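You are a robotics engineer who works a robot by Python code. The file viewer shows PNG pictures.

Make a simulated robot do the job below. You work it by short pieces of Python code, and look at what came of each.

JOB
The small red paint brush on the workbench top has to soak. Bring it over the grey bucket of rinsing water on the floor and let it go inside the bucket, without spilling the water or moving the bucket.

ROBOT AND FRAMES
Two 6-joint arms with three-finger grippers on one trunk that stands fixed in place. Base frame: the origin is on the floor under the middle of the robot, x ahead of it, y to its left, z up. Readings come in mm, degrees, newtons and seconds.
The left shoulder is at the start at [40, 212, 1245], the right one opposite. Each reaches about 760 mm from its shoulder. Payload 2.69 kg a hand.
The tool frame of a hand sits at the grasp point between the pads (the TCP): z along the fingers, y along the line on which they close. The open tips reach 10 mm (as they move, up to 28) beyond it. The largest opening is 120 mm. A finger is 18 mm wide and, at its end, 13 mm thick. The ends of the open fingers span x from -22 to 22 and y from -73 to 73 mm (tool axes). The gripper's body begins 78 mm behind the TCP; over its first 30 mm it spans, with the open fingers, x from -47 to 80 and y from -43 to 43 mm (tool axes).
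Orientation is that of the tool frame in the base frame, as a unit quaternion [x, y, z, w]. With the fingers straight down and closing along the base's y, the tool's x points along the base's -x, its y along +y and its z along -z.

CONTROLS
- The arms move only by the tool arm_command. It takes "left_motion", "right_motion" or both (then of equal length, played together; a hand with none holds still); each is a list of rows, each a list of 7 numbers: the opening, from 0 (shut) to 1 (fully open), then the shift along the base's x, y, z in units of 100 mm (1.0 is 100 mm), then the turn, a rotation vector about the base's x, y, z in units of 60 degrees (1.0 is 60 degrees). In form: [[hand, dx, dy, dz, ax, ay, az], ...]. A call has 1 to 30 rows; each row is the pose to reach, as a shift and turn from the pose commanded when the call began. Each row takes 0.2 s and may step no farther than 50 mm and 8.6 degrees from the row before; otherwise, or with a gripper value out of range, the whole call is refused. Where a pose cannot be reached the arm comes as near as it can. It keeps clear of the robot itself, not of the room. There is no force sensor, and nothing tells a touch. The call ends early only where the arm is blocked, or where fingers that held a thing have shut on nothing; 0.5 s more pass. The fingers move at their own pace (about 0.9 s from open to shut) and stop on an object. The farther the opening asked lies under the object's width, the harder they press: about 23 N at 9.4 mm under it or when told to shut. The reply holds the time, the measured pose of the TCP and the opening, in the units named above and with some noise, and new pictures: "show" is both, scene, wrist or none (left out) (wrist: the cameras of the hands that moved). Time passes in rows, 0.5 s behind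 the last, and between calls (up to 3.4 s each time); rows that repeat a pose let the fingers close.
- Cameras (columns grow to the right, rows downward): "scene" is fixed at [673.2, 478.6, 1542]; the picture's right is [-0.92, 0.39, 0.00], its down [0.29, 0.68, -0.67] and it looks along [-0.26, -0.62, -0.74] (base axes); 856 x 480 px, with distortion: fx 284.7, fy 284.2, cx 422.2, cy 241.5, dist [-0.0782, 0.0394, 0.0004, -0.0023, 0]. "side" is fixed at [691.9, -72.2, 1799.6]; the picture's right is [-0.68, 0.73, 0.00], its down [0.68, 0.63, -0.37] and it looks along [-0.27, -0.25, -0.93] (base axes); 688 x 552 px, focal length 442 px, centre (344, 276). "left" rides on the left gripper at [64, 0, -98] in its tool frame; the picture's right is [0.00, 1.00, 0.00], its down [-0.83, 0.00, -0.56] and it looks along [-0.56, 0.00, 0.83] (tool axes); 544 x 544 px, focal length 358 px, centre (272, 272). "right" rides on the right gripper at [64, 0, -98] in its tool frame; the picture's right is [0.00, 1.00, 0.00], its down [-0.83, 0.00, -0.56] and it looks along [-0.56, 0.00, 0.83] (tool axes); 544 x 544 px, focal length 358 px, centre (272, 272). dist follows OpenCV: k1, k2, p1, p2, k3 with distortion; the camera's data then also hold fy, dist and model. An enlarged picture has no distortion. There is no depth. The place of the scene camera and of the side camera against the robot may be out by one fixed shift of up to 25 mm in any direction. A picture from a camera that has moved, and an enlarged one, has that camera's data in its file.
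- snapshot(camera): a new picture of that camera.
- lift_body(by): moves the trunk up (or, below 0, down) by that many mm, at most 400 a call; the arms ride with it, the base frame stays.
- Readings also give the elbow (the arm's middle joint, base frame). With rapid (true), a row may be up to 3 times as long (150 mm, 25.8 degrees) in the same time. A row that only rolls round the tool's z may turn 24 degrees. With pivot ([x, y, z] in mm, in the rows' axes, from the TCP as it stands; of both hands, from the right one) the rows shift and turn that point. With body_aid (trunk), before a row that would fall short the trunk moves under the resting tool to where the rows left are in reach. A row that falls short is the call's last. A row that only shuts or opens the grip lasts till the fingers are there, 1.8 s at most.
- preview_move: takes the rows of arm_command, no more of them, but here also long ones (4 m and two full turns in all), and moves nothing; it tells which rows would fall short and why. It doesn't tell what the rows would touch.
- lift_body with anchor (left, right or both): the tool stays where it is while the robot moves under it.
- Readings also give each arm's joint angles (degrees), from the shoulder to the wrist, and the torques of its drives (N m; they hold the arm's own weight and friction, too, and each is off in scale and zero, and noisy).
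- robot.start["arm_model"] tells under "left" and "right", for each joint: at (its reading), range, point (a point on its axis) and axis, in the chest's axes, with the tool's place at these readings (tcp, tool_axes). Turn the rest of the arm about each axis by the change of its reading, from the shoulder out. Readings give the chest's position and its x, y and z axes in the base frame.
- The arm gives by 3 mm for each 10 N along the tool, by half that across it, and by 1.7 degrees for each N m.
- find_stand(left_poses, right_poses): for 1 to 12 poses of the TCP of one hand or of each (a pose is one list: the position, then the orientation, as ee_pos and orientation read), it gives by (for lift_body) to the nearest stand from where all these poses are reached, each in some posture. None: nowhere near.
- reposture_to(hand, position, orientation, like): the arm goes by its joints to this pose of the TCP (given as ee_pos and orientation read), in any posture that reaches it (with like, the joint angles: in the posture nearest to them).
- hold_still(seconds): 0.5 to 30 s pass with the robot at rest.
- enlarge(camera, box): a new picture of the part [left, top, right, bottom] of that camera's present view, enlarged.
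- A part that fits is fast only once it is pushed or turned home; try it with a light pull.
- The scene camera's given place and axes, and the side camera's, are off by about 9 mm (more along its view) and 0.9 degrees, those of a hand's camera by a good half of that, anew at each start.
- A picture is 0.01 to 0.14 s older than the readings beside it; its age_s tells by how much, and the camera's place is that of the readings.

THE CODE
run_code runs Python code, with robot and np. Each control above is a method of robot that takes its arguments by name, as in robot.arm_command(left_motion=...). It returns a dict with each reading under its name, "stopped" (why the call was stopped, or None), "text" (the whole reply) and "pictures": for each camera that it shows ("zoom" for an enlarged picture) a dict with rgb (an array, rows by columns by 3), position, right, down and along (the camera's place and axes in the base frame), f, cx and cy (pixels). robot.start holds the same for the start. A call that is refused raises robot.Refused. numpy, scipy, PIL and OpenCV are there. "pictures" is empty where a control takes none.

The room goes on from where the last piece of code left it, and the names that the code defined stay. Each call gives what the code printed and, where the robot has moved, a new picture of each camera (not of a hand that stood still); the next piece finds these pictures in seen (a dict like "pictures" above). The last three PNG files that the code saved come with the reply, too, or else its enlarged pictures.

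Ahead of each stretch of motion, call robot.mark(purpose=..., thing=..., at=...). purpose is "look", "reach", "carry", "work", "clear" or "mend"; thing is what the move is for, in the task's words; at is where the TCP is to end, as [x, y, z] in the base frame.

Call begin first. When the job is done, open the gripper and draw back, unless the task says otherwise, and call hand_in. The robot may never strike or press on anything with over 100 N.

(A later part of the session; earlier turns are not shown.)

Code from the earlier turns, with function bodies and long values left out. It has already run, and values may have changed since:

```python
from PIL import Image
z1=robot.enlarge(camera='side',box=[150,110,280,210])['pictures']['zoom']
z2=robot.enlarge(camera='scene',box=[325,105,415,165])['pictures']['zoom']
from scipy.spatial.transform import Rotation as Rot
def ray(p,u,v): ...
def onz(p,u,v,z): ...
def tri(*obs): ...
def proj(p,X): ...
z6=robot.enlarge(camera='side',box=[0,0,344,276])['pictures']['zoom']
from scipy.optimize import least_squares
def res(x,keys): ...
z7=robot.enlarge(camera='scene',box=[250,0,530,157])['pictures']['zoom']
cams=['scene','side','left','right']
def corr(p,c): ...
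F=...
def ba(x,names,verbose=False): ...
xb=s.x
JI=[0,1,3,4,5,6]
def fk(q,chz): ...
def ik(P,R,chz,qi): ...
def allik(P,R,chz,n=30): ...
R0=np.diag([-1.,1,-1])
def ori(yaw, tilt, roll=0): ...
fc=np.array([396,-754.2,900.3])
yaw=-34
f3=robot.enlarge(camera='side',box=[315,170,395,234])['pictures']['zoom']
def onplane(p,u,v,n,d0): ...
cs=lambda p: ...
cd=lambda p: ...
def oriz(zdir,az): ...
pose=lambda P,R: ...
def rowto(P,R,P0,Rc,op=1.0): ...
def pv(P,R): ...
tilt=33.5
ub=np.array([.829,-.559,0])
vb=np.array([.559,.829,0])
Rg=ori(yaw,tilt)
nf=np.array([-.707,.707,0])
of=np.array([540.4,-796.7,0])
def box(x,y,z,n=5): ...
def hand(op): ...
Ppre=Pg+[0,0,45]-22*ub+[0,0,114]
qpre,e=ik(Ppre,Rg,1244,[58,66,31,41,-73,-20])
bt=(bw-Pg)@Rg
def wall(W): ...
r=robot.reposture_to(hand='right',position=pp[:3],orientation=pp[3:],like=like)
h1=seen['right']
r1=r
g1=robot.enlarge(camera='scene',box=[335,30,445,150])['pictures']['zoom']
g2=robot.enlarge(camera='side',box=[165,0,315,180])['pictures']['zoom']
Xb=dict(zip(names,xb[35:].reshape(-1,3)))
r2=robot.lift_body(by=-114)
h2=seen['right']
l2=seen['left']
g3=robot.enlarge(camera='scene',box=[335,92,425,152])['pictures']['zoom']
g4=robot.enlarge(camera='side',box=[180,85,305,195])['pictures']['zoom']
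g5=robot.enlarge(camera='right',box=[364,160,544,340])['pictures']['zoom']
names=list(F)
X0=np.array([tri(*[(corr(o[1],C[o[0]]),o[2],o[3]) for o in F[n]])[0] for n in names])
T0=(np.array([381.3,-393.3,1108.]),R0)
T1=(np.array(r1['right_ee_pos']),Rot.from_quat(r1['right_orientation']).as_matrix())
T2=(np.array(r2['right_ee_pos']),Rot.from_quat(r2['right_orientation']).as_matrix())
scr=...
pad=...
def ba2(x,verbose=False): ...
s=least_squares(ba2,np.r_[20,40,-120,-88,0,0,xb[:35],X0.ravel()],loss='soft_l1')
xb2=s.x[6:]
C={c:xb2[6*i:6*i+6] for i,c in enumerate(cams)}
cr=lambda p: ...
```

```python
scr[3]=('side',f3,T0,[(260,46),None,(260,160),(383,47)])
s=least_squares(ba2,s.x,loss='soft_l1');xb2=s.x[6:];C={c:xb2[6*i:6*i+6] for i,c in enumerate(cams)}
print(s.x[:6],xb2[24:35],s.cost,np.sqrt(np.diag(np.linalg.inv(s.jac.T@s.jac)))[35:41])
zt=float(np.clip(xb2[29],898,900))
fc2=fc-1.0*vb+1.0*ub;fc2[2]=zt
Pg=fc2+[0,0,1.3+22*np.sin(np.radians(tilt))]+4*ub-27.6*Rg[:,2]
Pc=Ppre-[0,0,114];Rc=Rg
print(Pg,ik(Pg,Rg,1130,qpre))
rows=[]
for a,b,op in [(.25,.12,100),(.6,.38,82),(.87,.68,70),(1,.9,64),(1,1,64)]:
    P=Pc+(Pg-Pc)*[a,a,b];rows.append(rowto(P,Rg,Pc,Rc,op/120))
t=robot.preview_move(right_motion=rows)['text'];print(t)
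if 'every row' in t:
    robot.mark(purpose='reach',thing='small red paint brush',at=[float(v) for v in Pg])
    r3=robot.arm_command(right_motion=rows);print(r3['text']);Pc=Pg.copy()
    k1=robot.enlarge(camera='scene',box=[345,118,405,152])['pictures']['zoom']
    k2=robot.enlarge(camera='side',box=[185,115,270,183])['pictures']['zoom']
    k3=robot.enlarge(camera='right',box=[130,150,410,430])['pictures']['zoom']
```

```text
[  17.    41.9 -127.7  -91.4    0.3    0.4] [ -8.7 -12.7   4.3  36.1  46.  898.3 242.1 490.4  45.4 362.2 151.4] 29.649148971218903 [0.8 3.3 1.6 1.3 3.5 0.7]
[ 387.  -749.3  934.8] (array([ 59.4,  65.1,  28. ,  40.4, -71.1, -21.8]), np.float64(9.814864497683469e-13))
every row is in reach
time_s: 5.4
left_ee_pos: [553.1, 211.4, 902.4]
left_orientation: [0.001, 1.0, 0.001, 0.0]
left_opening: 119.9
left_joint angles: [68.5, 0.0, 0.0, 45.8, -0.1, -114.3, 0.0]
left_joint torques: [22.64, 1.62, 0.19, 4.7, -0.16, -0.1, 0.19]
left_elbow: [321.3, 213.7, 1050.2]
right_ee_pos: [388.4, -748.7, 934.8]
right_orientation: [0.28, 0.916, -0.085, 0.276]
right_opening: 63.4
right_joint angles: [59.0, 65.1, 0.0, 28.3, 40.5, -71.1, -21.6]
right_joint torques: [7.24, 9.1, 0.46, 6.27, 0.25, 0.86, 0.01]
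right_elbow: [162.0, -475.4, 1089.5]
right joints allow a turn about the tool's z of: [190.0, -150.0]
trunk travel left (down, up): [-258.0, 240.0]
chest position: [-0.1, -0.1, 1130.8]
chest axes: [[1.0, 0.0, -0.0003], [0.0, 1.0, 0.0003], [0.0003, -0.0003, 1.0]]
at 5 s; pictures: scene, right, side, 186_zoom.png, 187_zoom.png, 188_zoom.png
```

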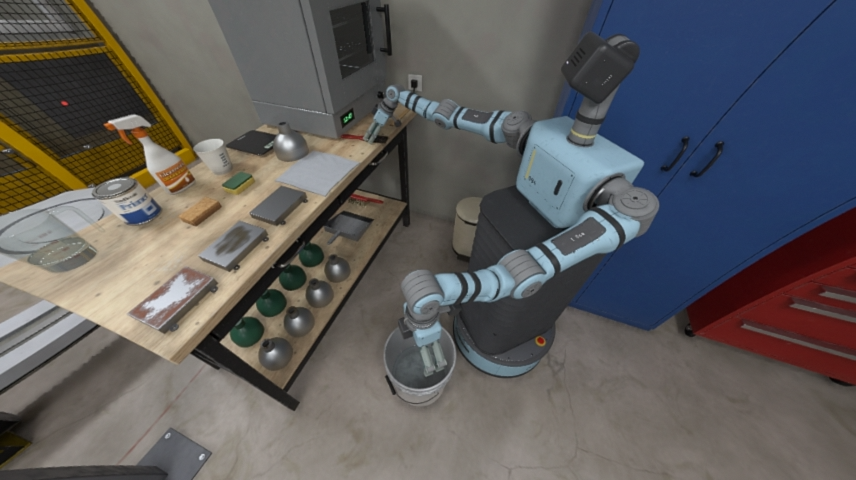

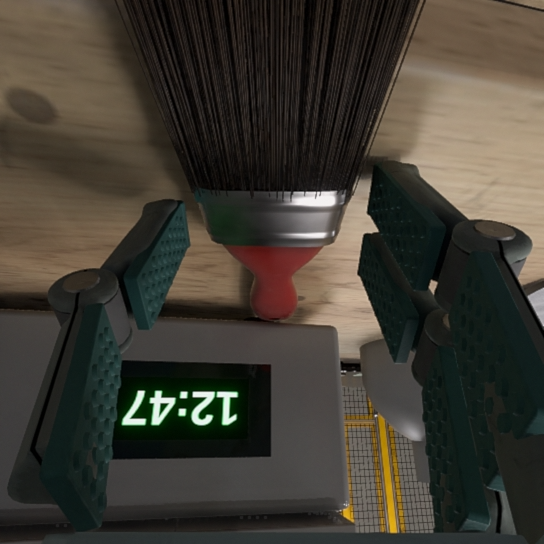

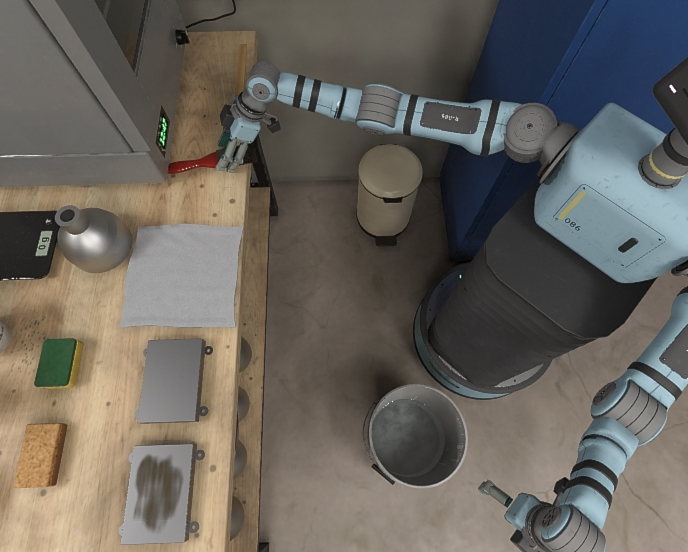

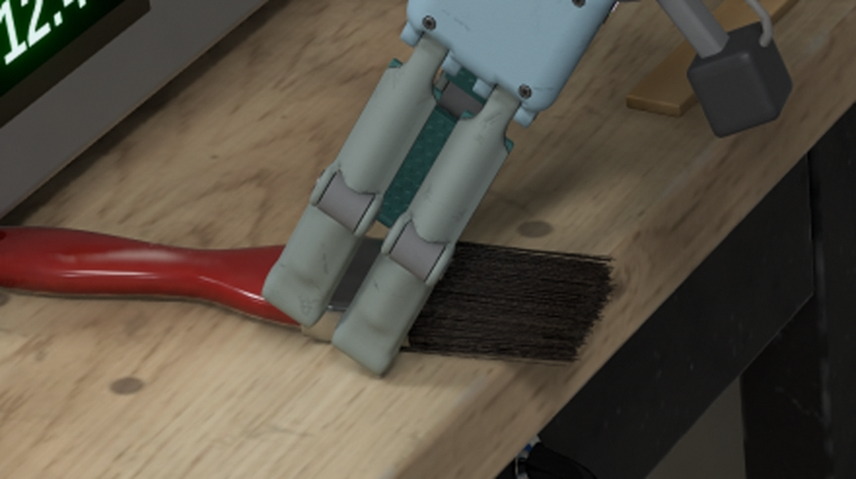

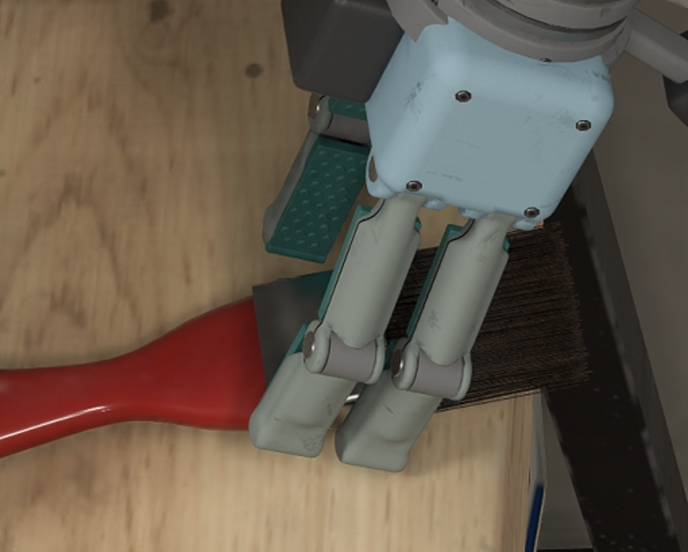

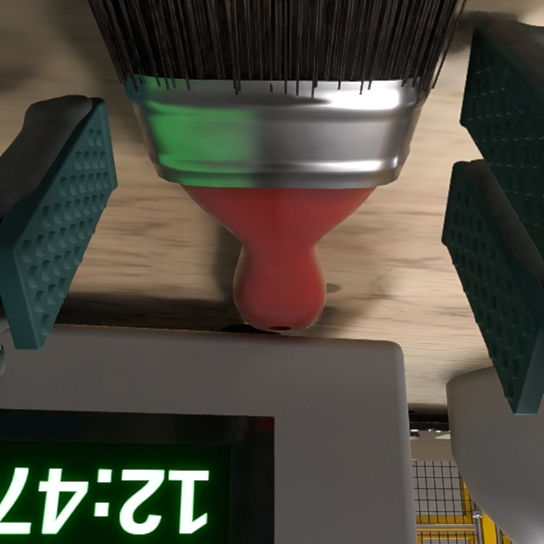

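```python
h3=seen['right']
P3=np.array(r3['right_ee_pos']);R3=Rot.from_quat(r3['right_orientation']).as_matrix()
for uv,y in [((105,98),-32.1),((118,187),-32.1),((474,23),32.1),((460,122),32.1),((454,162),32.1),((441,241),32.1)]:
    w=onplane(cr(k3),*uv,R3[:,1],R3[:,1]@P3+y);print(R3.T@(w-P3),w,(w-fc2)@ub)
print('knot',tri((cr(h3),31,106),(cr(h2),102,67),(cd(z1),459,150)))
print('top mid',tri((cr(h1),272,35.5),(cr(h2),272,185.5),(cr(k3),278,187)))
print('single corner',tri((cr(k3),105,98),(cd(k2),324,263)))
```

```text
[  5.1 -32.1  32.6] [ 381.8 -783.   904.9] 3.356892254296846
[-14.1 -32.1  32.5] [ 395.1 -791.9  915.5] 19.325133415399716
[22.4 32.1 21.3] [ 400.7 -718.3  904.6] -17.216960738029385
[ 5.5 32.1 20.5] [ 412.  -725.9  914.6] -3.5772355701407346
[-2.2 32.1 20.4] [ 417.2 -729.5  919. ] 2.7658823033183126
[-19.6  32.1  20.9] [ 429.5 -737.7  928.2] 17.53616492314407
knot (array([ 330.3, -790.3,  899.3]), [1.3, 1.2, 0.2])
top mid (array([ 411.5, -765.3,  915.6]), [0.4, 1.3, 1.4])
single corner (array([ 376.9, -777.3,  910. ]), [0.3, 0.3])
at 5 s; pictures: none, as the robot has not moved
```

```python
r4=robot.arm_command(right_motion=[[0.0,0,0,0,0,0,0]]);print(r4['text'])
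k4=robot.enlarge(camera='scene',box=[345,118,405,152])['pictures']['zoom']
```

```text
time_s: 6.5
left_ee_pos: [553.0, 211.5, 902.4]
left_orientation: [0.001, 1.0, 0.0, 0.0]
left_opening: 119.9
left_joint angles: [68.5, 0.0, 0.0, 45.8, -0.1, -114.3, 0.0]
left_joint torques: [21.89, 1.42, 0.28, 4.82, -0.17, -0.1, 0.19]
left_elbow: [321.3, 213.7, 1050.2]
right_ee_pos: [388.0, -748.9, 935.6]
right_orientation: [0.28, 0.916, -0.085, 0.276]
right_opening: 51.2
right_joint angles: [59.5, 65.1, 0.0, 27.9, 40.3, -71.0, -21.9]
right_joint torques: [6.77, 8.24, 0.59, 6.35, 0.2, 0.81, 0.07]
right_elbow: [159.7, -478.0, 1094.8]
right joints allow a turn about the tool's z of: [190.0, -150.0]
trunk travel left (down, up): [-258.0, 240.0]
chest position: [-0.2, 0.1, 1130.8]
chest axes: [[1.0, 0.0, -0.0002], [0.0, 1.0, 0.0001], [0.0002, -0.0001, 1.0]]
at 7 s; pictures: scene, right, side, 191_zoom.png
```

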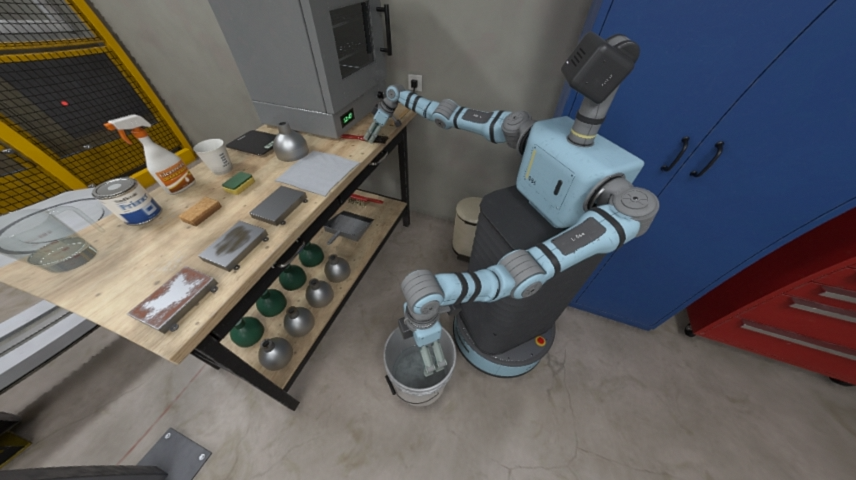

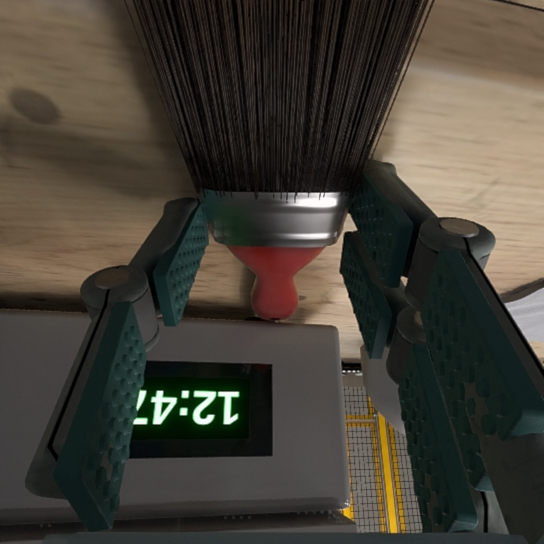

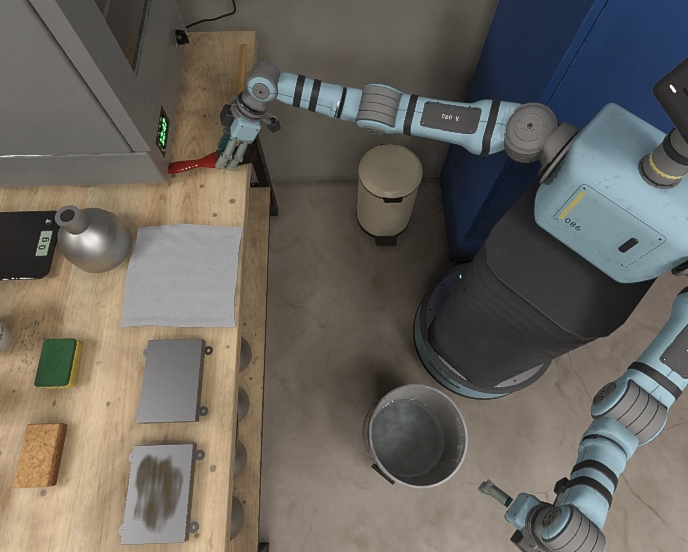

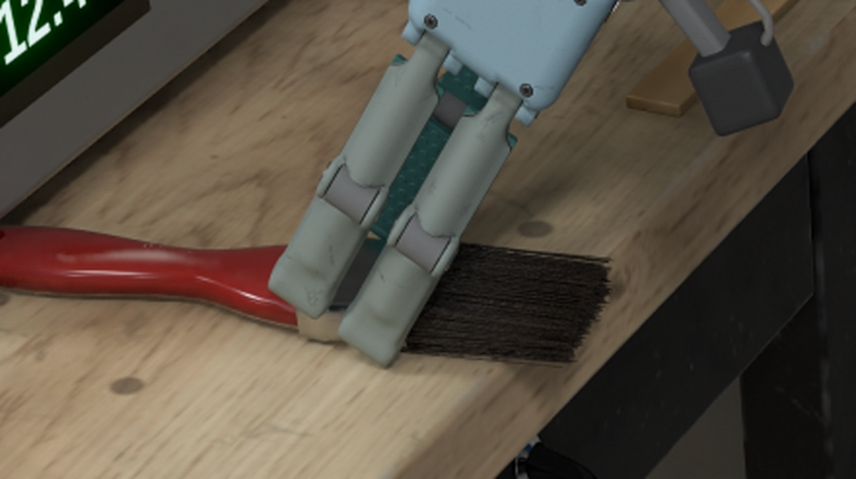

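```python
h4=seen['right']
m1=robot.enlarge(camera='right',box=[230,260,320,350])['pictures']['zoom']
m2=robot.enlarge(camera='scene',box=[325,124,370,149])['pictures']['zoom']
print(tri((cr(h1),272,160),(cr(h2),273,271),(cr(h3),273,321)))
```

```text
(array([ 511.1, -832.1,  912.9]), [0.7, 1.6, 1.5])
at 7 s; pictures: 193_zoom.png, 194_zoom.png
```

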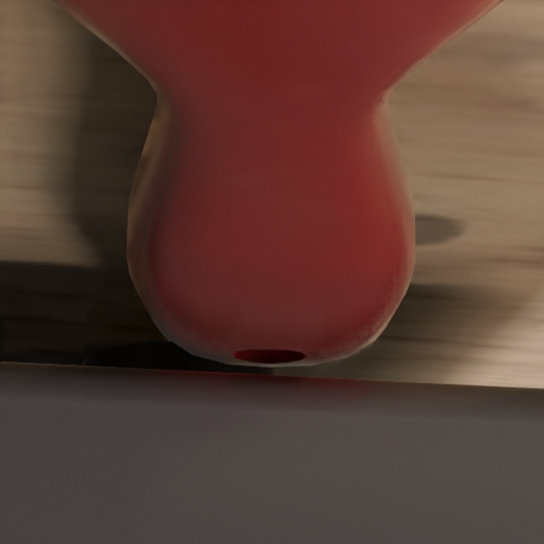

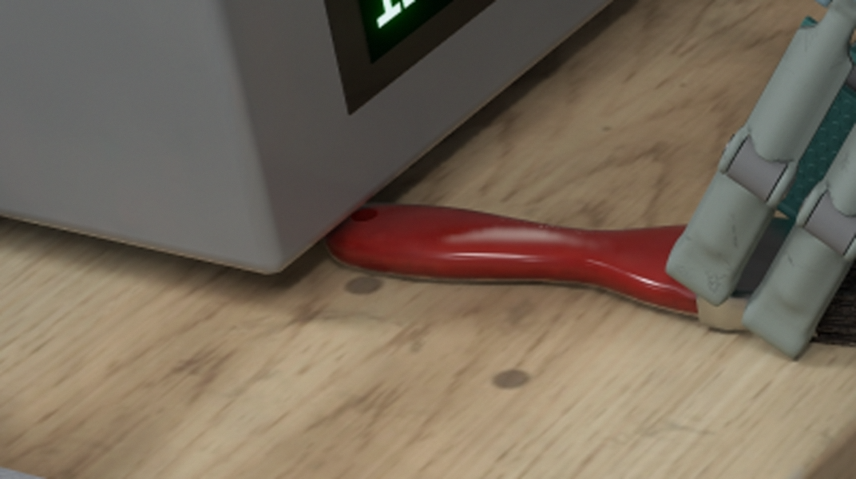

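```python
rows=[]
for u,z in [(4,2.2),(16,2.8),(30,3.5),(40,14),(46,32),(50,45)]:
    P=Pc-u*ub+[0,0,z];rows.append(rowto(P,Rg,Pc,Rc,0))
t=robot.preview_move(right_motion=rows)['text'];print(t)
if 'every row' in t:
    robot.mark(purpose='carry',thing='small red paint brush',at=[float(v) for v in P])
    r5=robot.arm_command(right_motion=rows);print(r5['text']);Pc=P.copy()
    k5=robot.enlarge(camera='scene',box=[335,100,425,155])['pictures']['zoom']
    k6=robot.enlarge(camera='side',box=[160,95,290,200])['pictures']['zoom']
```

```text
right hand would fall short: row 5, 6 (row 5: the arm can't take that pose from this posture; short by 16.0 mm and 0.0 degrees; the last pose is in reach with the trunk moved by -50.0 mm; with body_aid the robot looks for a place from which the rows are in reach)
at 7 s; pictures: scene, side
```

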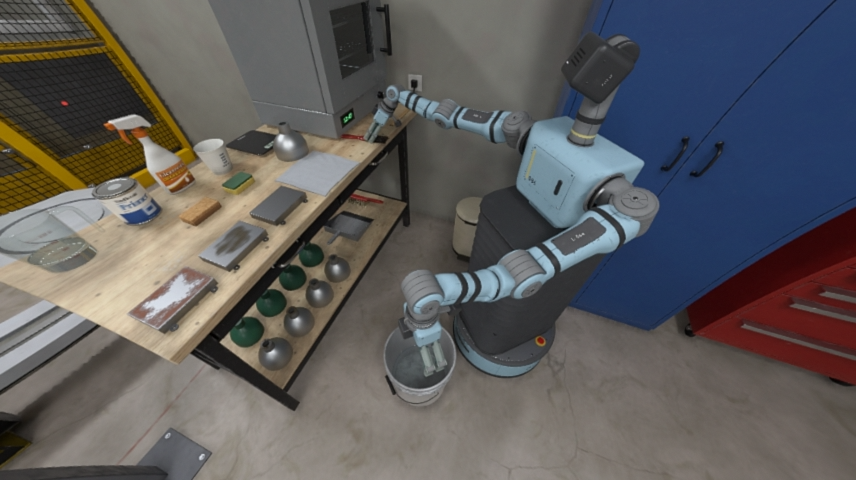

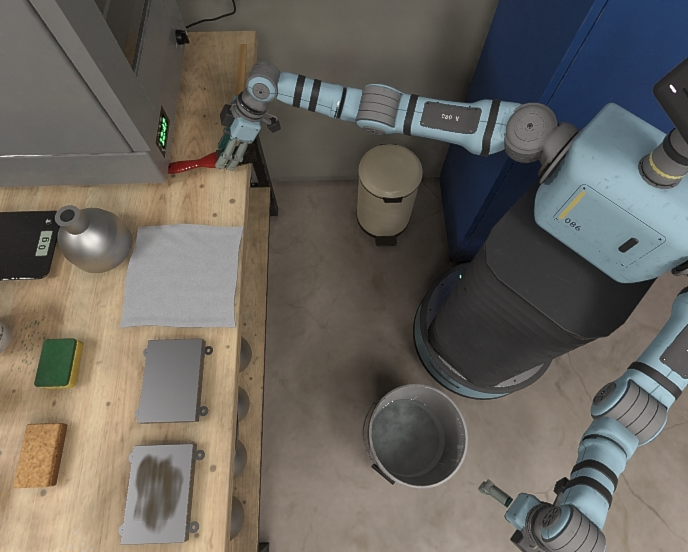

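```python
rows=[];q=np.array(r4['right_joint angles'])[JI]
for d in [(-3,3,2.2),(-9,14,2.8),(-12,30,3.5),(-11,48,14),(-6,62,32),(0,70,45)]:
    P=Pc+d;rows.append(rowto(P,Rg,Pc,Rc,0));q,e=ik(P,Rg,1130.5,q);print(q,round(e,1),'handle off oven',(((bt@Rg.T+P)-of)@nf).min().round())
t=robot.preview_move(right_motion=rows)['text'];print(t)
if 'every row' in t:
    robot.mark(purpose='carry',thing='small red paint brush',at=[float(v) for v in P])
    r5=robot.arm_command(right_motion=rows);print(r5['text']);Pc=P.copy()
    k5=robot.enlarge(camera='scene',box=[330,105,420,160])['pictures']['zoom']
    k6=robot.enlarge(camera='side',box=[170,100,300,205])['pictures']['zoom']
```

```text
[ 53.6  66.6  33.4  44.7 -72.4 -18.6] 0.0 handle off oven -12.0
[ 39.4  70.9  45.   55.  -72.7 -10.1] 0.0 handle off oven -0.0
[ 25.   76.4  55.3  65.1 -69.5  -0.6] 0.0 handle off oven 13.0
[ 12.8  83.2  63.6  73.6 -65.3   8.2] 0.0 handle off oven 25.0
[ 11.7  85.9  68.   74.7 -66.5  12.7] 0.0 handle off oven 32.0
[ 20.7  82.   69.4  67.9 -73.8  12.7] 0.0 handle off oven 33.0
every row is in reach
time_s: 8.4
left_ee_pos: [553.0, 211.3, 902.3]
left_orientation: [0.001, 1.0, 0.001, 0.0]
left_opening: 119.9
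left_joint angles: [68.5, -0.1, 0.0, 45.8, -0.1, -114.3, 0.0]
left_joint torques: [22.01, 1.41, 0.21, 4.92, -0.17, -0.11, 0.18]
left_elbow: [321.3, 213.7, 1050.2]
right_ee_pos: [385.6, -678.9, 978.2]
right_orientation: [0.28, 0.916, -0.083, 0.275]
right_opening: 51.2
right_joint angles: [20.3, 82.2, 0.0, 69.5, 68.2, -73.6, 12.8]
right_joint torques: [5.41, 15.03, 0.58, 2.82, -0.25, 1.05, 0.0]
right_elbow: [80.1, -502.6, 1102.7]
right joints allow a turn about the tool's z of: [160.0, -180.0]
trunk travel left (down, up): [-258.0, 240.0]
chest position: [-0.2, -0.1, 1130.8]
chest axes: [[1.0, 0.0, -0.0002], [0.0, 1.0, 0.0003], [0.0002, -0.0003, 1.0]]
at 8 s; pictures: scene, right, side, 199_zoom.png, 200_zoom.png
```

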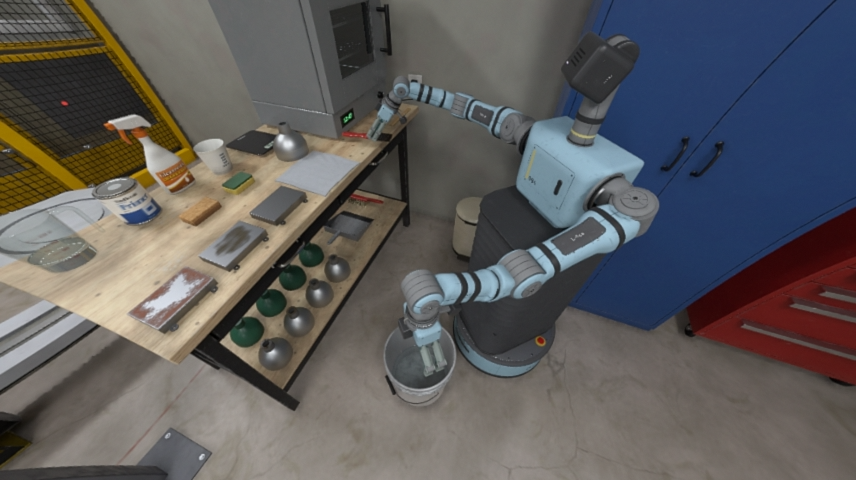

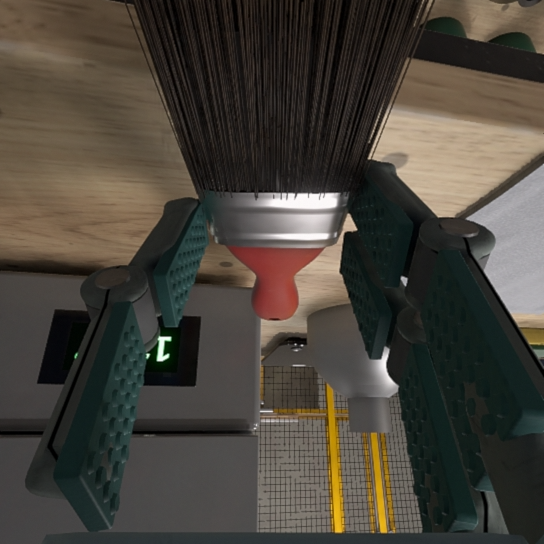

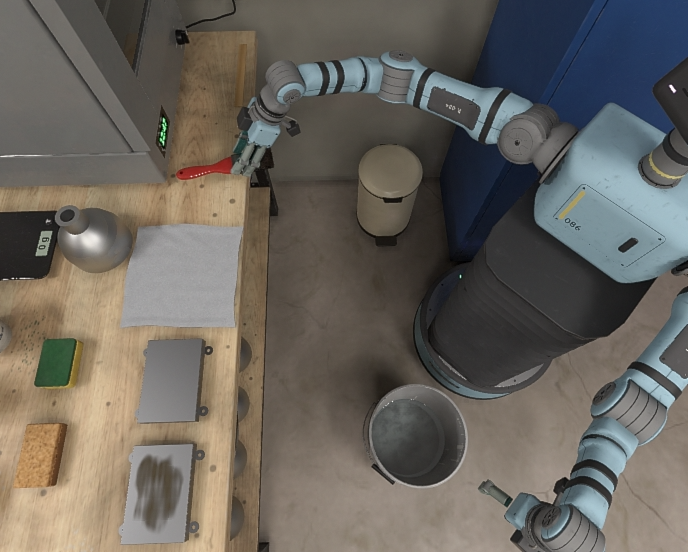

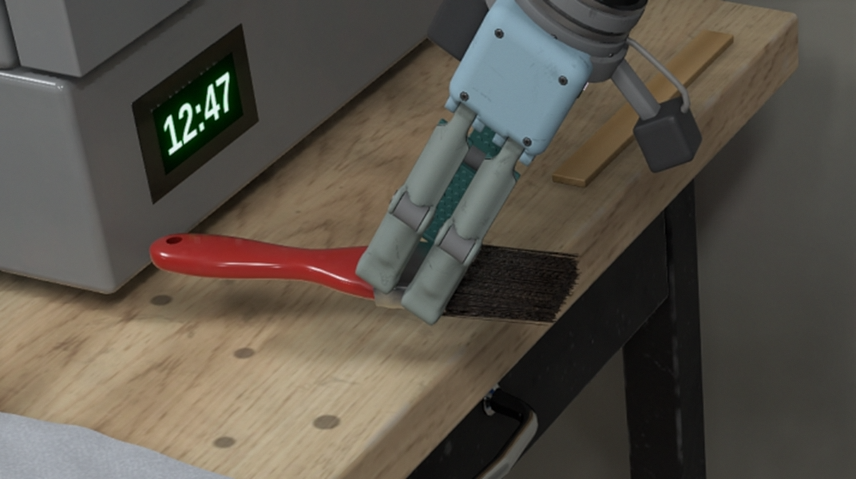

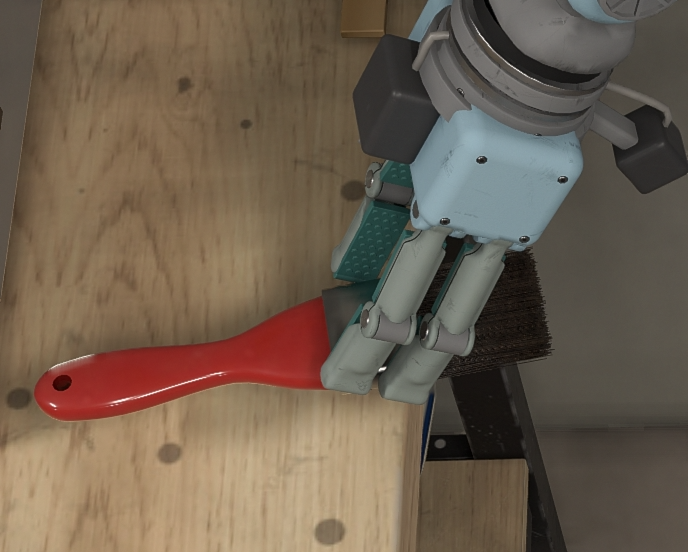

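```python
P5=np.array(r5['right_ee_pos']);R5=Rot.from_quat(r5['right_orientation']).as_matrix()
ends=[tri((cd(k6),35,398),(cs(k5),150,251))[0],tri((cd(k6),552,350),(cs(k5),558,305))[0],tri((cd(k6),533,250),(cs(k5),579,257))[0]]
for w in ends: print(R5.T@(w-P5))
print(bt[[0,1,2,3,-4,-3,-2,-1]])
bc=xb2[31:33].copy();print(bc)
az,tl,tz=64,28,308
Rr=ori(az,tl);Pr=np.r_[bc-35*np.array([np.cos(np.radians(az)),np.sin(np.radians(az))]),tz]-28*Rr[:,2]
drop=257
Pa=Pr+[0,0,drop]
qa,e=ik(Pa,Rr,1130.5,[35,-14,30,15,-50,-65]);B=bt@Rr.T+Pr
print(Pr,qa,e,'hand',wall(hand(80)@Rr.T+Pr),'brush',wall(B),B[:,2].min(),B[:,2].max())
N=24
c0,c1_,c2_,c3_=Pc,Pc+[20,230,15],Pa+[0,-130,230],Pa
ss=np.linspace(0,1,400)
cur=np.array([(1-s)**3*c0+3*s*(1-s)**2*c1_+3*s*s*(1-s)*c2_+s**3*c3_ for s in ss])
L=np.r_[0,np.cumsum(np.linalg.norm(np.diff(cur,axis=0),axis=1))]
v=np.minimum(1,np.minimum((np.arange(N)+.7)/3.5,(N-np.arange(N)-.4)/5));fr=np.cumsum(v)/v.sum()
rows=[];q=np.array(r5['right_joint angles'])[JI];prev=Pc;be=np.array([387.5,-683,0])
for f in fr:
    P=np.array([np.interp(f*L[-1],L,cur[:,i]) for i in range(3)]);R=ori(yaw+(az-yaw)*f,tilt+(tl-tilt)*f)
    rows.append(rowto(P,R,Pc,Rc,0));q,e=ik(P,R,1130.5,q)
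    W=np.vstack([bt,hand(51)])@R.T+P
    db=np.hypot(np.maximum((W-be)@nf,0),np.maximum(W[:,2]-900,0)).min()
    print(P.round(),np.linalg.norm(P-prev).round(),q.round(),round(e,1),'bench',db.round(),'minx',W[:,0].min().round(),'left',np.linalg.norm(W-[553,135,900],axis=1).min().round());prev=P
print(robot.preview_move(right_motion=rows)['text'])
```

```text
[-118.7    0.1  113.4]
[ 66.   29.9 -17.9]
[ 65.2 -23.6 -16.6]
[[  73.1  -26.    -5. ]
 [  64.3  -26.   -18.4]
 [  73.1   26.    -5. ]
 [  64.3   26.   -18.4]
 [-113.6   -6.   118.6]
 [-122.5   -6.   105.2]
 [-113.6    6.   118.6]
 [-122.5    6.   105.2]]
[490.4  45.4]
[469.3   2.1 332.7] [ 35.8 -13.5  26.3  16.7 -48.5 -67. ] 6.660113097906322e-13 hand 21.77827067119991 brush 23.437741667377594 281.3752893848256 318.7685185131594
[ 388. -671.  980.] 8.0 [ 15.  86.  72.  73. -70.  15.] 0.0 bench 44.0 minx 215.0 left 767.0
[ 390. -651.  981.] 20.0 [  8.  90.  76.  78. -66.  18.] 4.2 bench 44.0 minx 215.0 left 750.0
[ 393. -620.  980.] 32.0 [  8.  90.  81.  78. -68.  20.] 10.5 bench 42.0 minx 216.0 left 723.0
[ 397. -579.  975.] 41.0 [  7.  90.  89.  78. -69.  23.] 15.0 bench 37.0 minx 218.0 left 684.0
[ 402. -539.  968.] 41.0 [  6.  90.  97.  77. -68.  26.] 15.2 bench 30.0 minx 222.0 left 645.0
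[ 408. -499.  959.] 41.0 [  4.  90. 105.  76. -66.  30.] 11.2 bench 19.0 minx 228.0 left 607.0
[ 413. -460.  947.] 41.0 [  1.  90. 111.  74. -63.  32.] 3.2 bench 12.0 minx 236.0 left 568.0
[ 418. -422.  934.] 41.0 [ 12.  73. 116.  65. -80.  27.] 0.0 bench 42.0 minx 244.0 left 528.0
[ 424. -384.  918.] 41.0 [ 16.  61. 119.  59. -89.  23.] 0.0 bench 73.0 minx 250.0 left 488.0
[ 429. -347.  901.] 41.0 [ 19.  50. 120.  52. -96.  17.] 0.0 bench 106.0 minx 254.0 left 450.0
[ 434. -311.  882.] 41.0 [  20.   39.  121.   46. -101.   10.] 0.0 bench 139.0 minx 260.0 left 410.0
[ 439. -276.  862.] 41.0 [  20.   29.  120.   39. -104.    2.] 0.0 bench 172.0 minx 266.0 left 366.0
[ 444. -241.  840.] 41.0 [  19.   20.  118.   32. -105.   -6.] 0.0 bench 205.0 minx 273.0 left 326.0
[ 449. -208.  817.] 41.0 [  18.   12.  115.   26. -103.  -15.] 0.0 bench 237.0 minx 281.0 left 291.0
[ 453. -175.  792.] 41.0 [  17.    5.  110.   21. -101.  -24.] 0.0 bench 266.0 minx 290.0 left 264.0
[ 457. -144.  765.] 41.0 [ 17.  -1. 104.  17. -96. -31.] 0.0 bench 285.0 minx 300.0 left 246.0
[ 461. -114.  738.] 41.0 [ 17.  -5.  97.  14. -91. -38.] 0.0 bench 303.0 minx 310.0 left 240.0
[464. -86. 708.] 41.0 [ 17.  -9.  89.  12. -85. -44.] 0.0 bench 320.0 minx 321.0 left 243.0
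[466. -59. 677.] 41.0 [ 19. -11.  78.  11. -78. -50.] 0.0 bench 326.0 minx 332.0 left 239.0
[468. -35. 648.] 38.0 [ 22. -13.  66.  11. -71. -55.] 0.0 bench 330.0 minx 343.0 left 238.0
[469. -18. 623.] 30.0 [ 25. -13.  54.  12. -64. -59.] 0.0 bench 332.0 minx 351.0 left 239.0
[469.  -7. 605.] 21.0 [ 29. -13.  42.  14. -57. -63.] 0.0 bench 334.0 minx 357.0 left 242.0
[469.  -0. 594.] 13.0 [ 33. -14.  32.  16. -52. -66.] 0.0 bench 335.0 minx 360.0 left 242.0
[469.   2. 590.] 5.0 [ 36. -14.  26.  17. -48. -67.] 0.0 bench 335.0 minx 362.0 left 242.0
right hand would fall short: row 2, 3, 4, 5, 6, 7, 8, 9, 10, 11, 12, 13, 14, 15, 16, 19, 20, 21, 22, 23, 24 (row 2: the arm can't take that pose from this posture; short by 14.0 mm and 2.0 degrees; another posture of the arm reaches the last pose; with body_aid the robot looks for a place from which the rows are in reach)
at 8 s; pictures: scene, side
```

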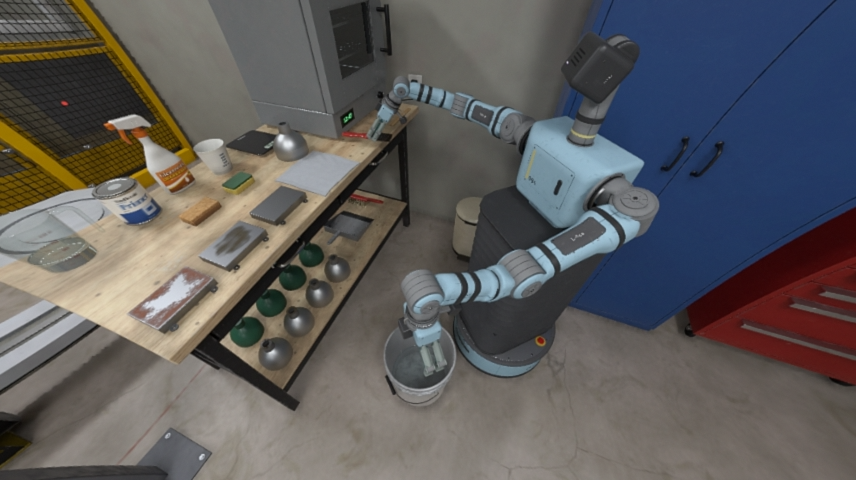

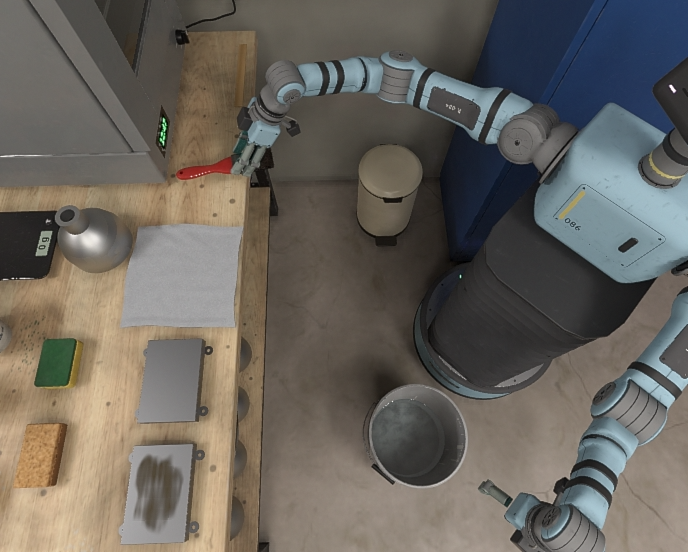

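```python
sh=tri((cd(z6),134,431),(cs(z7),113,376))[0];print('shade top',sh)
def plan(c1_,c2_,N=24,show=True):
    cur=np.array([(1-s)**3*Pc+3*s*(1-s)**2*c1_+3*s*s*(1-s)*c2_+s**3*Pa for s in ss])
    L=np.r_[0,np.cumsum(np.linalg.norm(np.diff(cur,axis=0),axis=1))]
    v=np.minimum(1,np.minimum((np.arange(N)+.7)/3.5,(N-np.arange(N)-.4)/5));fr=np.cumsum(v)/v.sum()
    rows=[];q=np.array(r5['right_joint angles'])[JI];prev=Pc
    for f in fr:
        P=np.array([np.interp(f*L[-1],L,cur[:,i]) for i in range(3)]);g=1-(1-min(f,1))**1.3;R=ori(yaw+(az-yaw)*g,tilt+(tl-tilt)*g)
        rows.append(rowto(P,R,Pc,Rc,0));q,e=ik(P,R,1130.5,q)
        W=np.vstack([bt,hand(51)])@R.T+P
        db=np.hypot(np.maximum((W-be)@nf,0),np.maximum(W[:,2]-900,0)).min()
        if show: print(P.round(),np.linalg.norm(P-prev).round(),q.round(),round(e,1),'bench',db.round(),'shade',(np.hypot(*(W[:,:2]-sh[:2]).T).min()-70).round(),'oven',((W-of)@nf).min().round(),'left',np.linalg.norm(W-[553,135,900],axis=1).min().round())
        prev=P
    return rows
rows=plan(Pc+[120,220,25],Pa+[0,-140,260])
print(robot.preview_move(right_motion=rows)['text'])
```

```text
shade top [ 742.3 -787.9 1031.2]
[ 391. -672.  981.] 8.0 [ 21.  82.  71.  68. -75.  13.] 0.0 bench 44.0 shade 146.0 oven 36.0 left 767.0
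[ 400. -654.  982.] 20.0 [ 22.  80.  74.  67. -76.  12.] 0.0 bench 45.0 shade 139.0 oven 44.0 left 751.0
[ 413. -624.  982.] 32.0 [ 24.  78.  78.  67. -79.  12.] 0.0 bench 45.0 shade 138.0 oven 60.0 left 724.0
[ 427. -585.  980.] 42.0 [ 26.  75.  84.  66. -82.  11.] 0.0 bench 42.0 shade 150.0 oven 83.0 left 685.0
[ 439. -545.  975.] 42.0 [ 28.  71.  89.  65. -86.  10.] 0.0 bench 36.0 shade 180.0 oven 111.0 left 646.0
[ 449. -506.  967.] 42.0 [ 29.  67.  94.  63. -89.   9.] 0.0 bench 27.0 shade 221.0 oven 141.0 left 607.0
[ 457. -466.  957.] 42.0 [ 30.  61.  98.  61. -92.   8.] 0.0 bench 16.0 shade 268.0 oven 174.0 left 566.0
[ 463. -426.  944.] 42.0 [ 30.  55. 102.  58. -95.   6.] 0.0 bench 21.0 shade 318.0 oven 209.0 left 525.0
[ 467. -388.  929.] 42.0 [ 30.  49. 105.  55. -98.   3.] 0.0 bench 57.0 shade 367.0 oven 246.0 left 483.0
[ 471. -349.  912.] 42.0 [  30.   42.  107.   51. -101.   -1.] 0.0 bench 94.0 shade 400.0 oven 283.0 left 440.0
[ 473. -312.  894.] 42.0 [  29.   35.  108.   47. -103.   -5.] 0.0 bench 132.0 shade 430.0 oven 321.0 left 391.0
[ 474. -276.  873.] 42.0 [  28.   27.  108.   42. -104.  -11.] 0.0 bench 170.0 shade 460.0 oven 359.0 left 345.0
[ 475. -241.  850.] 42.0 [  27.   20.  107.   37. -105.  -18.] 0.0 bench 205.0 shade 490.0 oven 393.0 left 304.0
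[ 475. -206.  826.] 42.0 [  25.   13.  105.   31. -104.  -24.] 0.0 bench 228.0 shade 515.0 oven 417.0 left 269.0
[ 474. -174.  800.] 42.0 [  24.    7.  102.   26. -102.  -32.] 0.0 bench 251.0 shade 529.0 oven 440.0 left 243.0
[ 474. -142.  773.] 42.0 [ 22.   1.  98.  22. -98. -38.] 0.0 bench 274.0 shade 543.0 oven 462.0 left 228.0
[ 473. -112.  744.] 42.0 [ 21.  -4.  92.  18. -93. -45.] 0.0 bench 291.0 shade 557.0 oven 477.0 left 227.0
[472. -84. 713.] 42.0 [ 21.  -7.  84.  15. -87. -50.] 0.0 bench 300.0 shade 572.0 oven 487.0 left 238.0
[471. -57. 681.] 42.0 [ 22. -10.  75.  14. -80. -55.] 0.0 bench 309.0 shade 588.0 oven 497.0 left 238.0
[470. -35. 650.] 38.0 [ 24. -12.  64.  13. -72. -59.] 0.0 bench 318.0 shade 602.0 oven 506.0 left 237.0
[470. -18. 624.] 30.0 [ 27. -13.  52.  13. -65. -62.] 0.0 bench 325.0 shade 614.0 oven 514.0 left 238.0
[469.  -7. 606.] 22.0 [ 30. -13.  41.  14. -58. -64.] 0.0 bench 330.0 shade 622.0 oven 519.0 left 241.0
[469.  -0. 594.] 13.0 [ 34. -13.  32.  16. -52. -66.] 0.0 bench 334.0 shade 627.0 oven 522.0 left 241.0
[469.   2. 590.] 5.0 [ 36. -14.  26.  17. -48. -67.] 0.0 bench 335.0 shade 629.0 oven 524.0 left 242.0
right hand would fall short: row 20, 21, 22, 23, 24 (row 20: the arm would meet the robot's body; short by 11.0 mm and 1.0 degrees; another posture of the arm reaches the last pose; with body_aid the robot looks for a place from which the rows are in reach)
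at 8 s; pictures: scene, side
```

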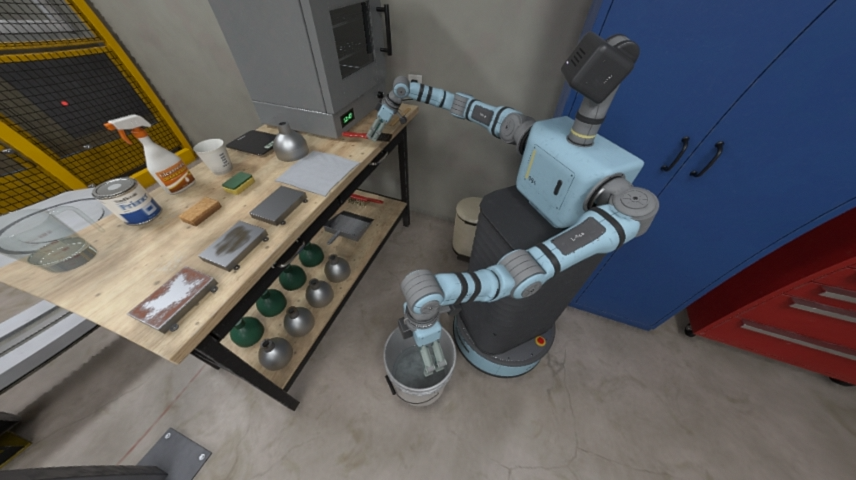

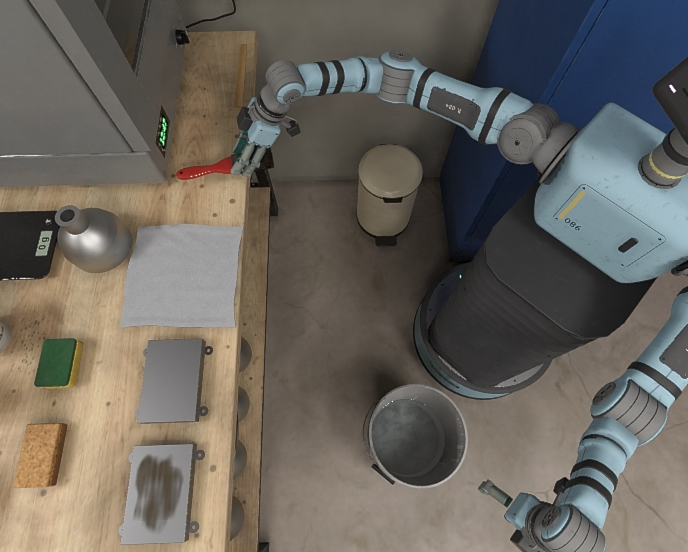

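```python
rows=plan(Pc+[115,235,75],Pa+[10,-215,200])
print(robot.preview_move(right_motion=rows)['text'])
```

```text
[ 390. -672.  982.] 8.0 [ 21.  82.  71.  68. -75.  13.] 0.0 bench 46.0 shade 147.0 oven 36.0 left 768.0
[ 399. -654.  987.] 20.0 [ 23.  81.  74.  68. -77.  12.] 0.0 bench 50.0 shade 140.0 oven 45.0 left 753.0
[ 411. -625.  991.] 32.0 [ 26.  79.  78.  67. -81.  11.] 0.0 bench 54.0 shade 139.0 oven 60.0 left 726.0
[ 426. -586.  993.] 42.0 [ 29.  75.  83.  65. -85.  10.] 0.0 bench 54.0 shade 151.0 oven 84.0 left 688.0
[ 438. -547.  989.] 42.0 [ 31.  71.  89.  64. -89.  10.] 0.0 bench 49.0 shade 180.0 oven 111.0 left 649.0
[ 449. -507.  980.] 42.0 [ 32.  66.  93.  63. -91.   8.] 0.0 bench 39.0 shade 220.0 oven 140.0 left 611.0
[ 457. -469.  966.] 42.0 [ 32.  61.  97.  61. -94.   7.] 0.0 bench 25.0 shade 265.0 oven 172.0 left 570.0
[ 464. -431.  949.] 42.0 [ 32.  56. 100.  59. -96.   5.] 0.0 bench 18.0 shade 313.0 oven 205.0 left 530.0
[ 469. -395.  930.] 42.0 [ 31.  50. 103.  56. -97.   2.] 0.0 bench 51.0 shade 360.0 oven 239.0 left 490.0
[ 473. -360.  908.] 42.0 [ 29.  43. 105.  52. -99.  -2.] 0.0 bench 86.0 shade 390.0 oven 274.0 left 451.0
[ 475. -326.  884.] 42.0 [  28.   37.  105.   48. -100.   -7.] 0.0 bench 121.0 shade 417.0 oven 309.0 left 406.0
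[ 477. -293.  859.] 42.0 [  27.   30.  105.   44. -100.  -13.] 0.0 bench 156.0 shade 444.0 oven 345.0 left 364.0
[ 478. -260.  833.] 42.0 [  25.   23.  104.   39. -100.  -20.] 0.0 bench 189.0 shade 471.0 oven 377.0 left 328.0
[ 478. -229.  806.] 42.0 [ 24.  17. 101.  34. -98. -27.] 0.0 bench 210.0 shade 495.0 oven 399.0 left 297.0
[ 478. -198.  778.] 42.0 [ 22.  11.  98.  30. -96. -33.] 0.0 bench 232.0 shade 508.0 oven 421.0 left 275.0
[ 477. -167.  750.] 42.0 [ 21.   6.  93.  26. -93. -40.] 0.0 bench 254.0 shade 520.0 oven 442.0 left 262.0
[ 476. -137.  722.] 42.0 [ 21.   1.  87.  22. -89. -46.] 0.0 bench 270.0 shade 535.0 oven 458.0 left 259.0
[ 475. -106.  693.] 42.0 [ 21.  -3.  80.  19. -83. -52.] 0.0 bench 281.0 shade 552.0 oven 469.0 left 265.0
[473. -76. 664.] 42.0 [ 22.  -7.  71.  17. -77. -57.] 0.0 bench 294.0 shade 570.0 oven 482.0 left 258.0
[472. -49. 638.] 38.0 [ 24. -10.  60.  16. -70. -61.] 0.0 bench 307.0 shade 589.0 oven 495.0 left 252.0
[471. -27. 617.] 30.0 [ 27. -12.  50.  15. -63. -63.] 0.0 bench 318.0 shade 605.0 oven 506.0 left 248.0
[470. -11. 602.] 22.0 [ 31. -13.  40.  15. -57. -65.] 0.0 bench 327.0 shade 617.0 oven 515.0 left 246.0
[469.  -2. 593.] 13.0 [ 34. -13.  31.  16. -51. -66.] 0.0 bench 333.0 shade 625.0 oven 521.0 left 243.0
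[469.   2. 590.] 5.0 [ 36. -14.  26.  17. -48. -67.] 0.0 bench 335.0 shade 629.0 oven 524.0 left 242.0
every row is in reach
at 8 s; pictures: scene, side
```

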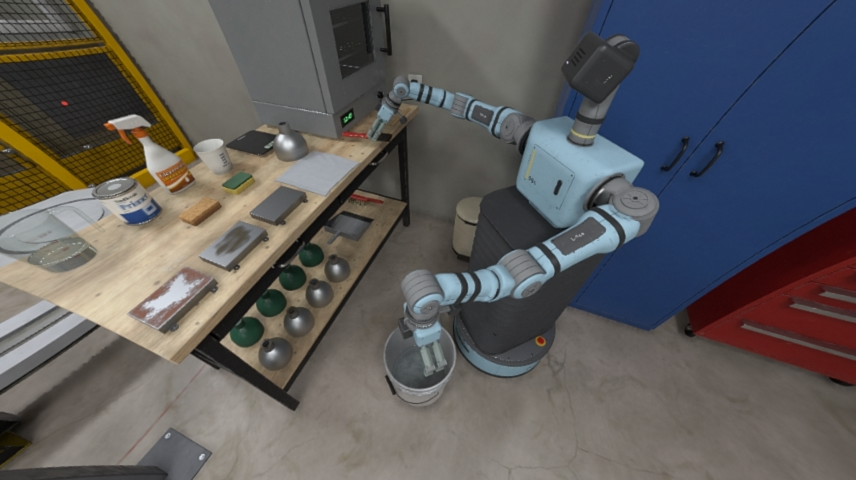

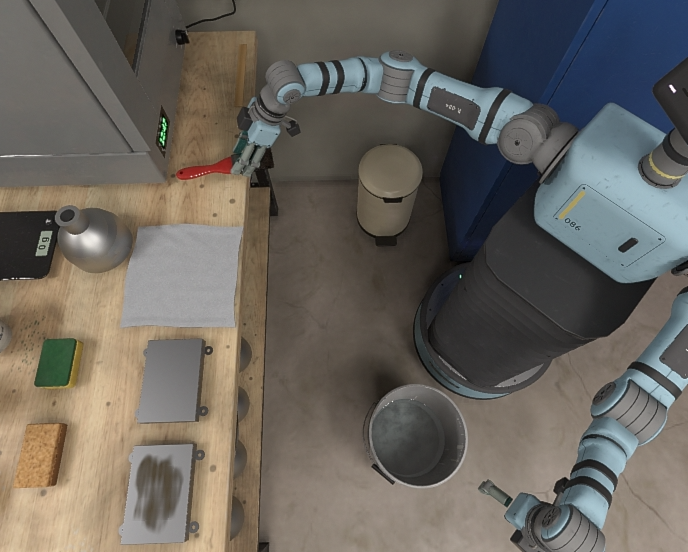

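```python
rows=plan(Pc+[115,285,110],Pa+[10,-230,205],N=25)
t=robot.preview_move(right_motion=rows)['text'];print(t)
if 'every row' in t:
    robot.mark(purpose='carry',thing='small red paint brush',at=[float(v) for v in Pr])
    r6=robot.arm_command(right_motion=rows);print(r6['text']);Pc=Pa.copy();Rc=Rr
    k7=robot.enlarge(camera='side',box=[335,350,520,500])['pictures']['zoom']
```

```text
[ 390. -672.  982.] 8.0 [ 21.  82.  71.  68. -74.  13.] 0.0 bench 46.0 shade 147.0 oven 37.0 left 768.0
[ 397. -655.  988.] 20.0 [ 21.  82.  74.  69. -76.  13.] 0.0 bench 52.0 shade 142.0 oven 46.0 left 754.0
[ 407. -627.  996.] 31.0 [ 24.  81.  78.  69. -80.  12.] 0.0 bench 58.0 shade 142.0 oven 62.0 left 729.0
[ 420. -589. 1002.] 40.0 [ 29.  77.  84.  67. -85.  11.] 0.0 bench 64.0 shade 153.0 oven 85.0 left 693.0
[ 432. -550. 1003.] 40.0 [ 32.  72.  89.  65. -90.  10.] 0.0 bench 64.0 shade 179.0 oven 111.0 left 656.0
[ 443. -512. 1000.] 40.0 [ 35.  67.  93.  63. -94.  10.] 0.0 bench 60.0 shade 216.0 oven 139.0 left 619.0
[ 452. -474.  991.] 40.0 [ 36.  62.  97.  62. -98.   8.] 0.0 bench 50.0 shade 259.0 oven 169.0 left 580.0
[ 460. -436.  977.] 40.0 [  36.   57.  101.   60. -100.    7.] 0.0 bench 37.0 shade 305.0 oven 201.0 left 539.0
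[ 466. -401.  960.] 40.0 [  35.   51.  104.   57. -102.    5.] 0.0 bench 48.0 shade 352.0 oven 233.0 left 499.0
[ 471. -366.  939.] 40.0 [  34.   45.  106.   54. -103.    1.] 0.0 bench 78.0 shade 387.0 oven 266.0 left 461.0
[ 474. -334.  915.] 40.0 [  32.   39.  107.   50. -104.   -3.] 0.0 bench 111.0 shade 411.0 oven 299.0 left 418.0
[ 476. -302.  890.] 40.0 [  30.   33.  107.   46. -104.   -8.] 0.0 bench 144.0 shade 436.0 oven 332.0 left 375.0
[ 477. -272.  863.] 40.0 [  28.   26.  106.   42. -103.  -15.] 0.0 bench 177.0 shade 462.0 oven 365.0 left 338.0
[ 478. -243.  835.] 40.0 [  26.   20.  104.   37. -102.  -21.] 0.0 bench 201.0 shade 486.0 oven 389.0 left 306.0
[ 478. -214.  807.] 40.0 [  24.   15.  101.   33. -100.  -28.] 0.0 bench 220.0 shade 503.0 oven 409.0 left 280.0
[ 478. -186.  778.] 40.0 [ 23.   9.  97.  29. -97. -35.] 0.0 bench 240.0 shade 513.0 oven 429.0 left 263.0
[ 477. -158.  749.] 40.0 [ 22.   4.  93.  25. -93. -41.] 0.0 bench 260.0 shade 525.0 oven 449.0 left 255.0
[ 476. -130.  720.] 40.0 [ 21.  -0.  86.  22. -88. -47.] 0.0 bench 273.0 shade 538.0 oven 460.0 left 256.0
[ 474. -102.  691.] 40.0 [ 21.  -4.  79.  19. -83. -53.] 0.0 bench 282.0 shade 554.0 oven 471.0 left 263.0
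[473. -74. 662.] 40.0 [ 22.  -7.  70.  17. -77. -57.] 0.0 bench 294.0 shade 572.0 oven 483.0 left 258.0
[472. -47. 636.] 37.0 [ 25. -10.  60.  16. -70. -61.] 0.0 bench 307.0 shade 590.0 oven 496.0 left 252.0
[471. -26. 616.] 29.0 [ 28. -12.  49.  15. -63. -63.] 0.0 bench 318.0 shade 605.0 oven 507.0 left 248.0
[470. -11. 602.] 21.0 [ 31. -13.  39.  15. -56. -65.] 0.0 bench 327.0 shade 618.0 oven 515.0 left 247.0
[469.  -2. 593.] 13.0 [ 34. -13.  31.  16. -51. -66.] 0.0 bench 333.0 shade 625.0 oven 521.0 left 243.0
[469.   2. 590.] 5.0 [ 36. -14.  26.  17. -48. -67.] 0.0 bench 335.0 shade 629.0 oven 524.0 left 242.0
every row is in reach
time_s: 13.8
left_ee_pos: [553.1, 211.8, 902.1]
left_orientation: [0.001, 1.0, 0.0, 0.0]
left_opening: 119.9
left_joint angles: [68.5, -0.1, 0.0, 45.8, -0.1, -114.3, 0.0]
left_joint torques: [22.5, 1.73, 0.06, 4.63, -0.1, -0.1, 0.17]
left_elbow: [322.3, 211.6, 1048.7]
right_ee_pos: [468.4, 1.5, 590.1]
right_orientation: [-0.513, 0.823, 0.129, 0.206]
right_opening: 51.2
right_joint angles: [35.1, -13.4, 0.0, 27.7, 16.8, -49.2, -67.1]
right_joint torques: [11.51, -3.83, 0.65, 5.86, 0.39, 0.24, 0.05]
right_elbow: [224.5, -146.0, 914.8]
right joints allow a turn about the tool's z of: [240.0, -100.0]
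trunk travel left (down, up): [-258.0, 240.0]
chest position: [0.0, 0.5, 1130.8]
chest axes: [[1.0, 0.0, -0.0004], [0.0, 1.0, -0.0001], [0.0004, 0.0001, 1.0]]
at 14 s; pictures: scene, right, side, 210_zoom.png
```

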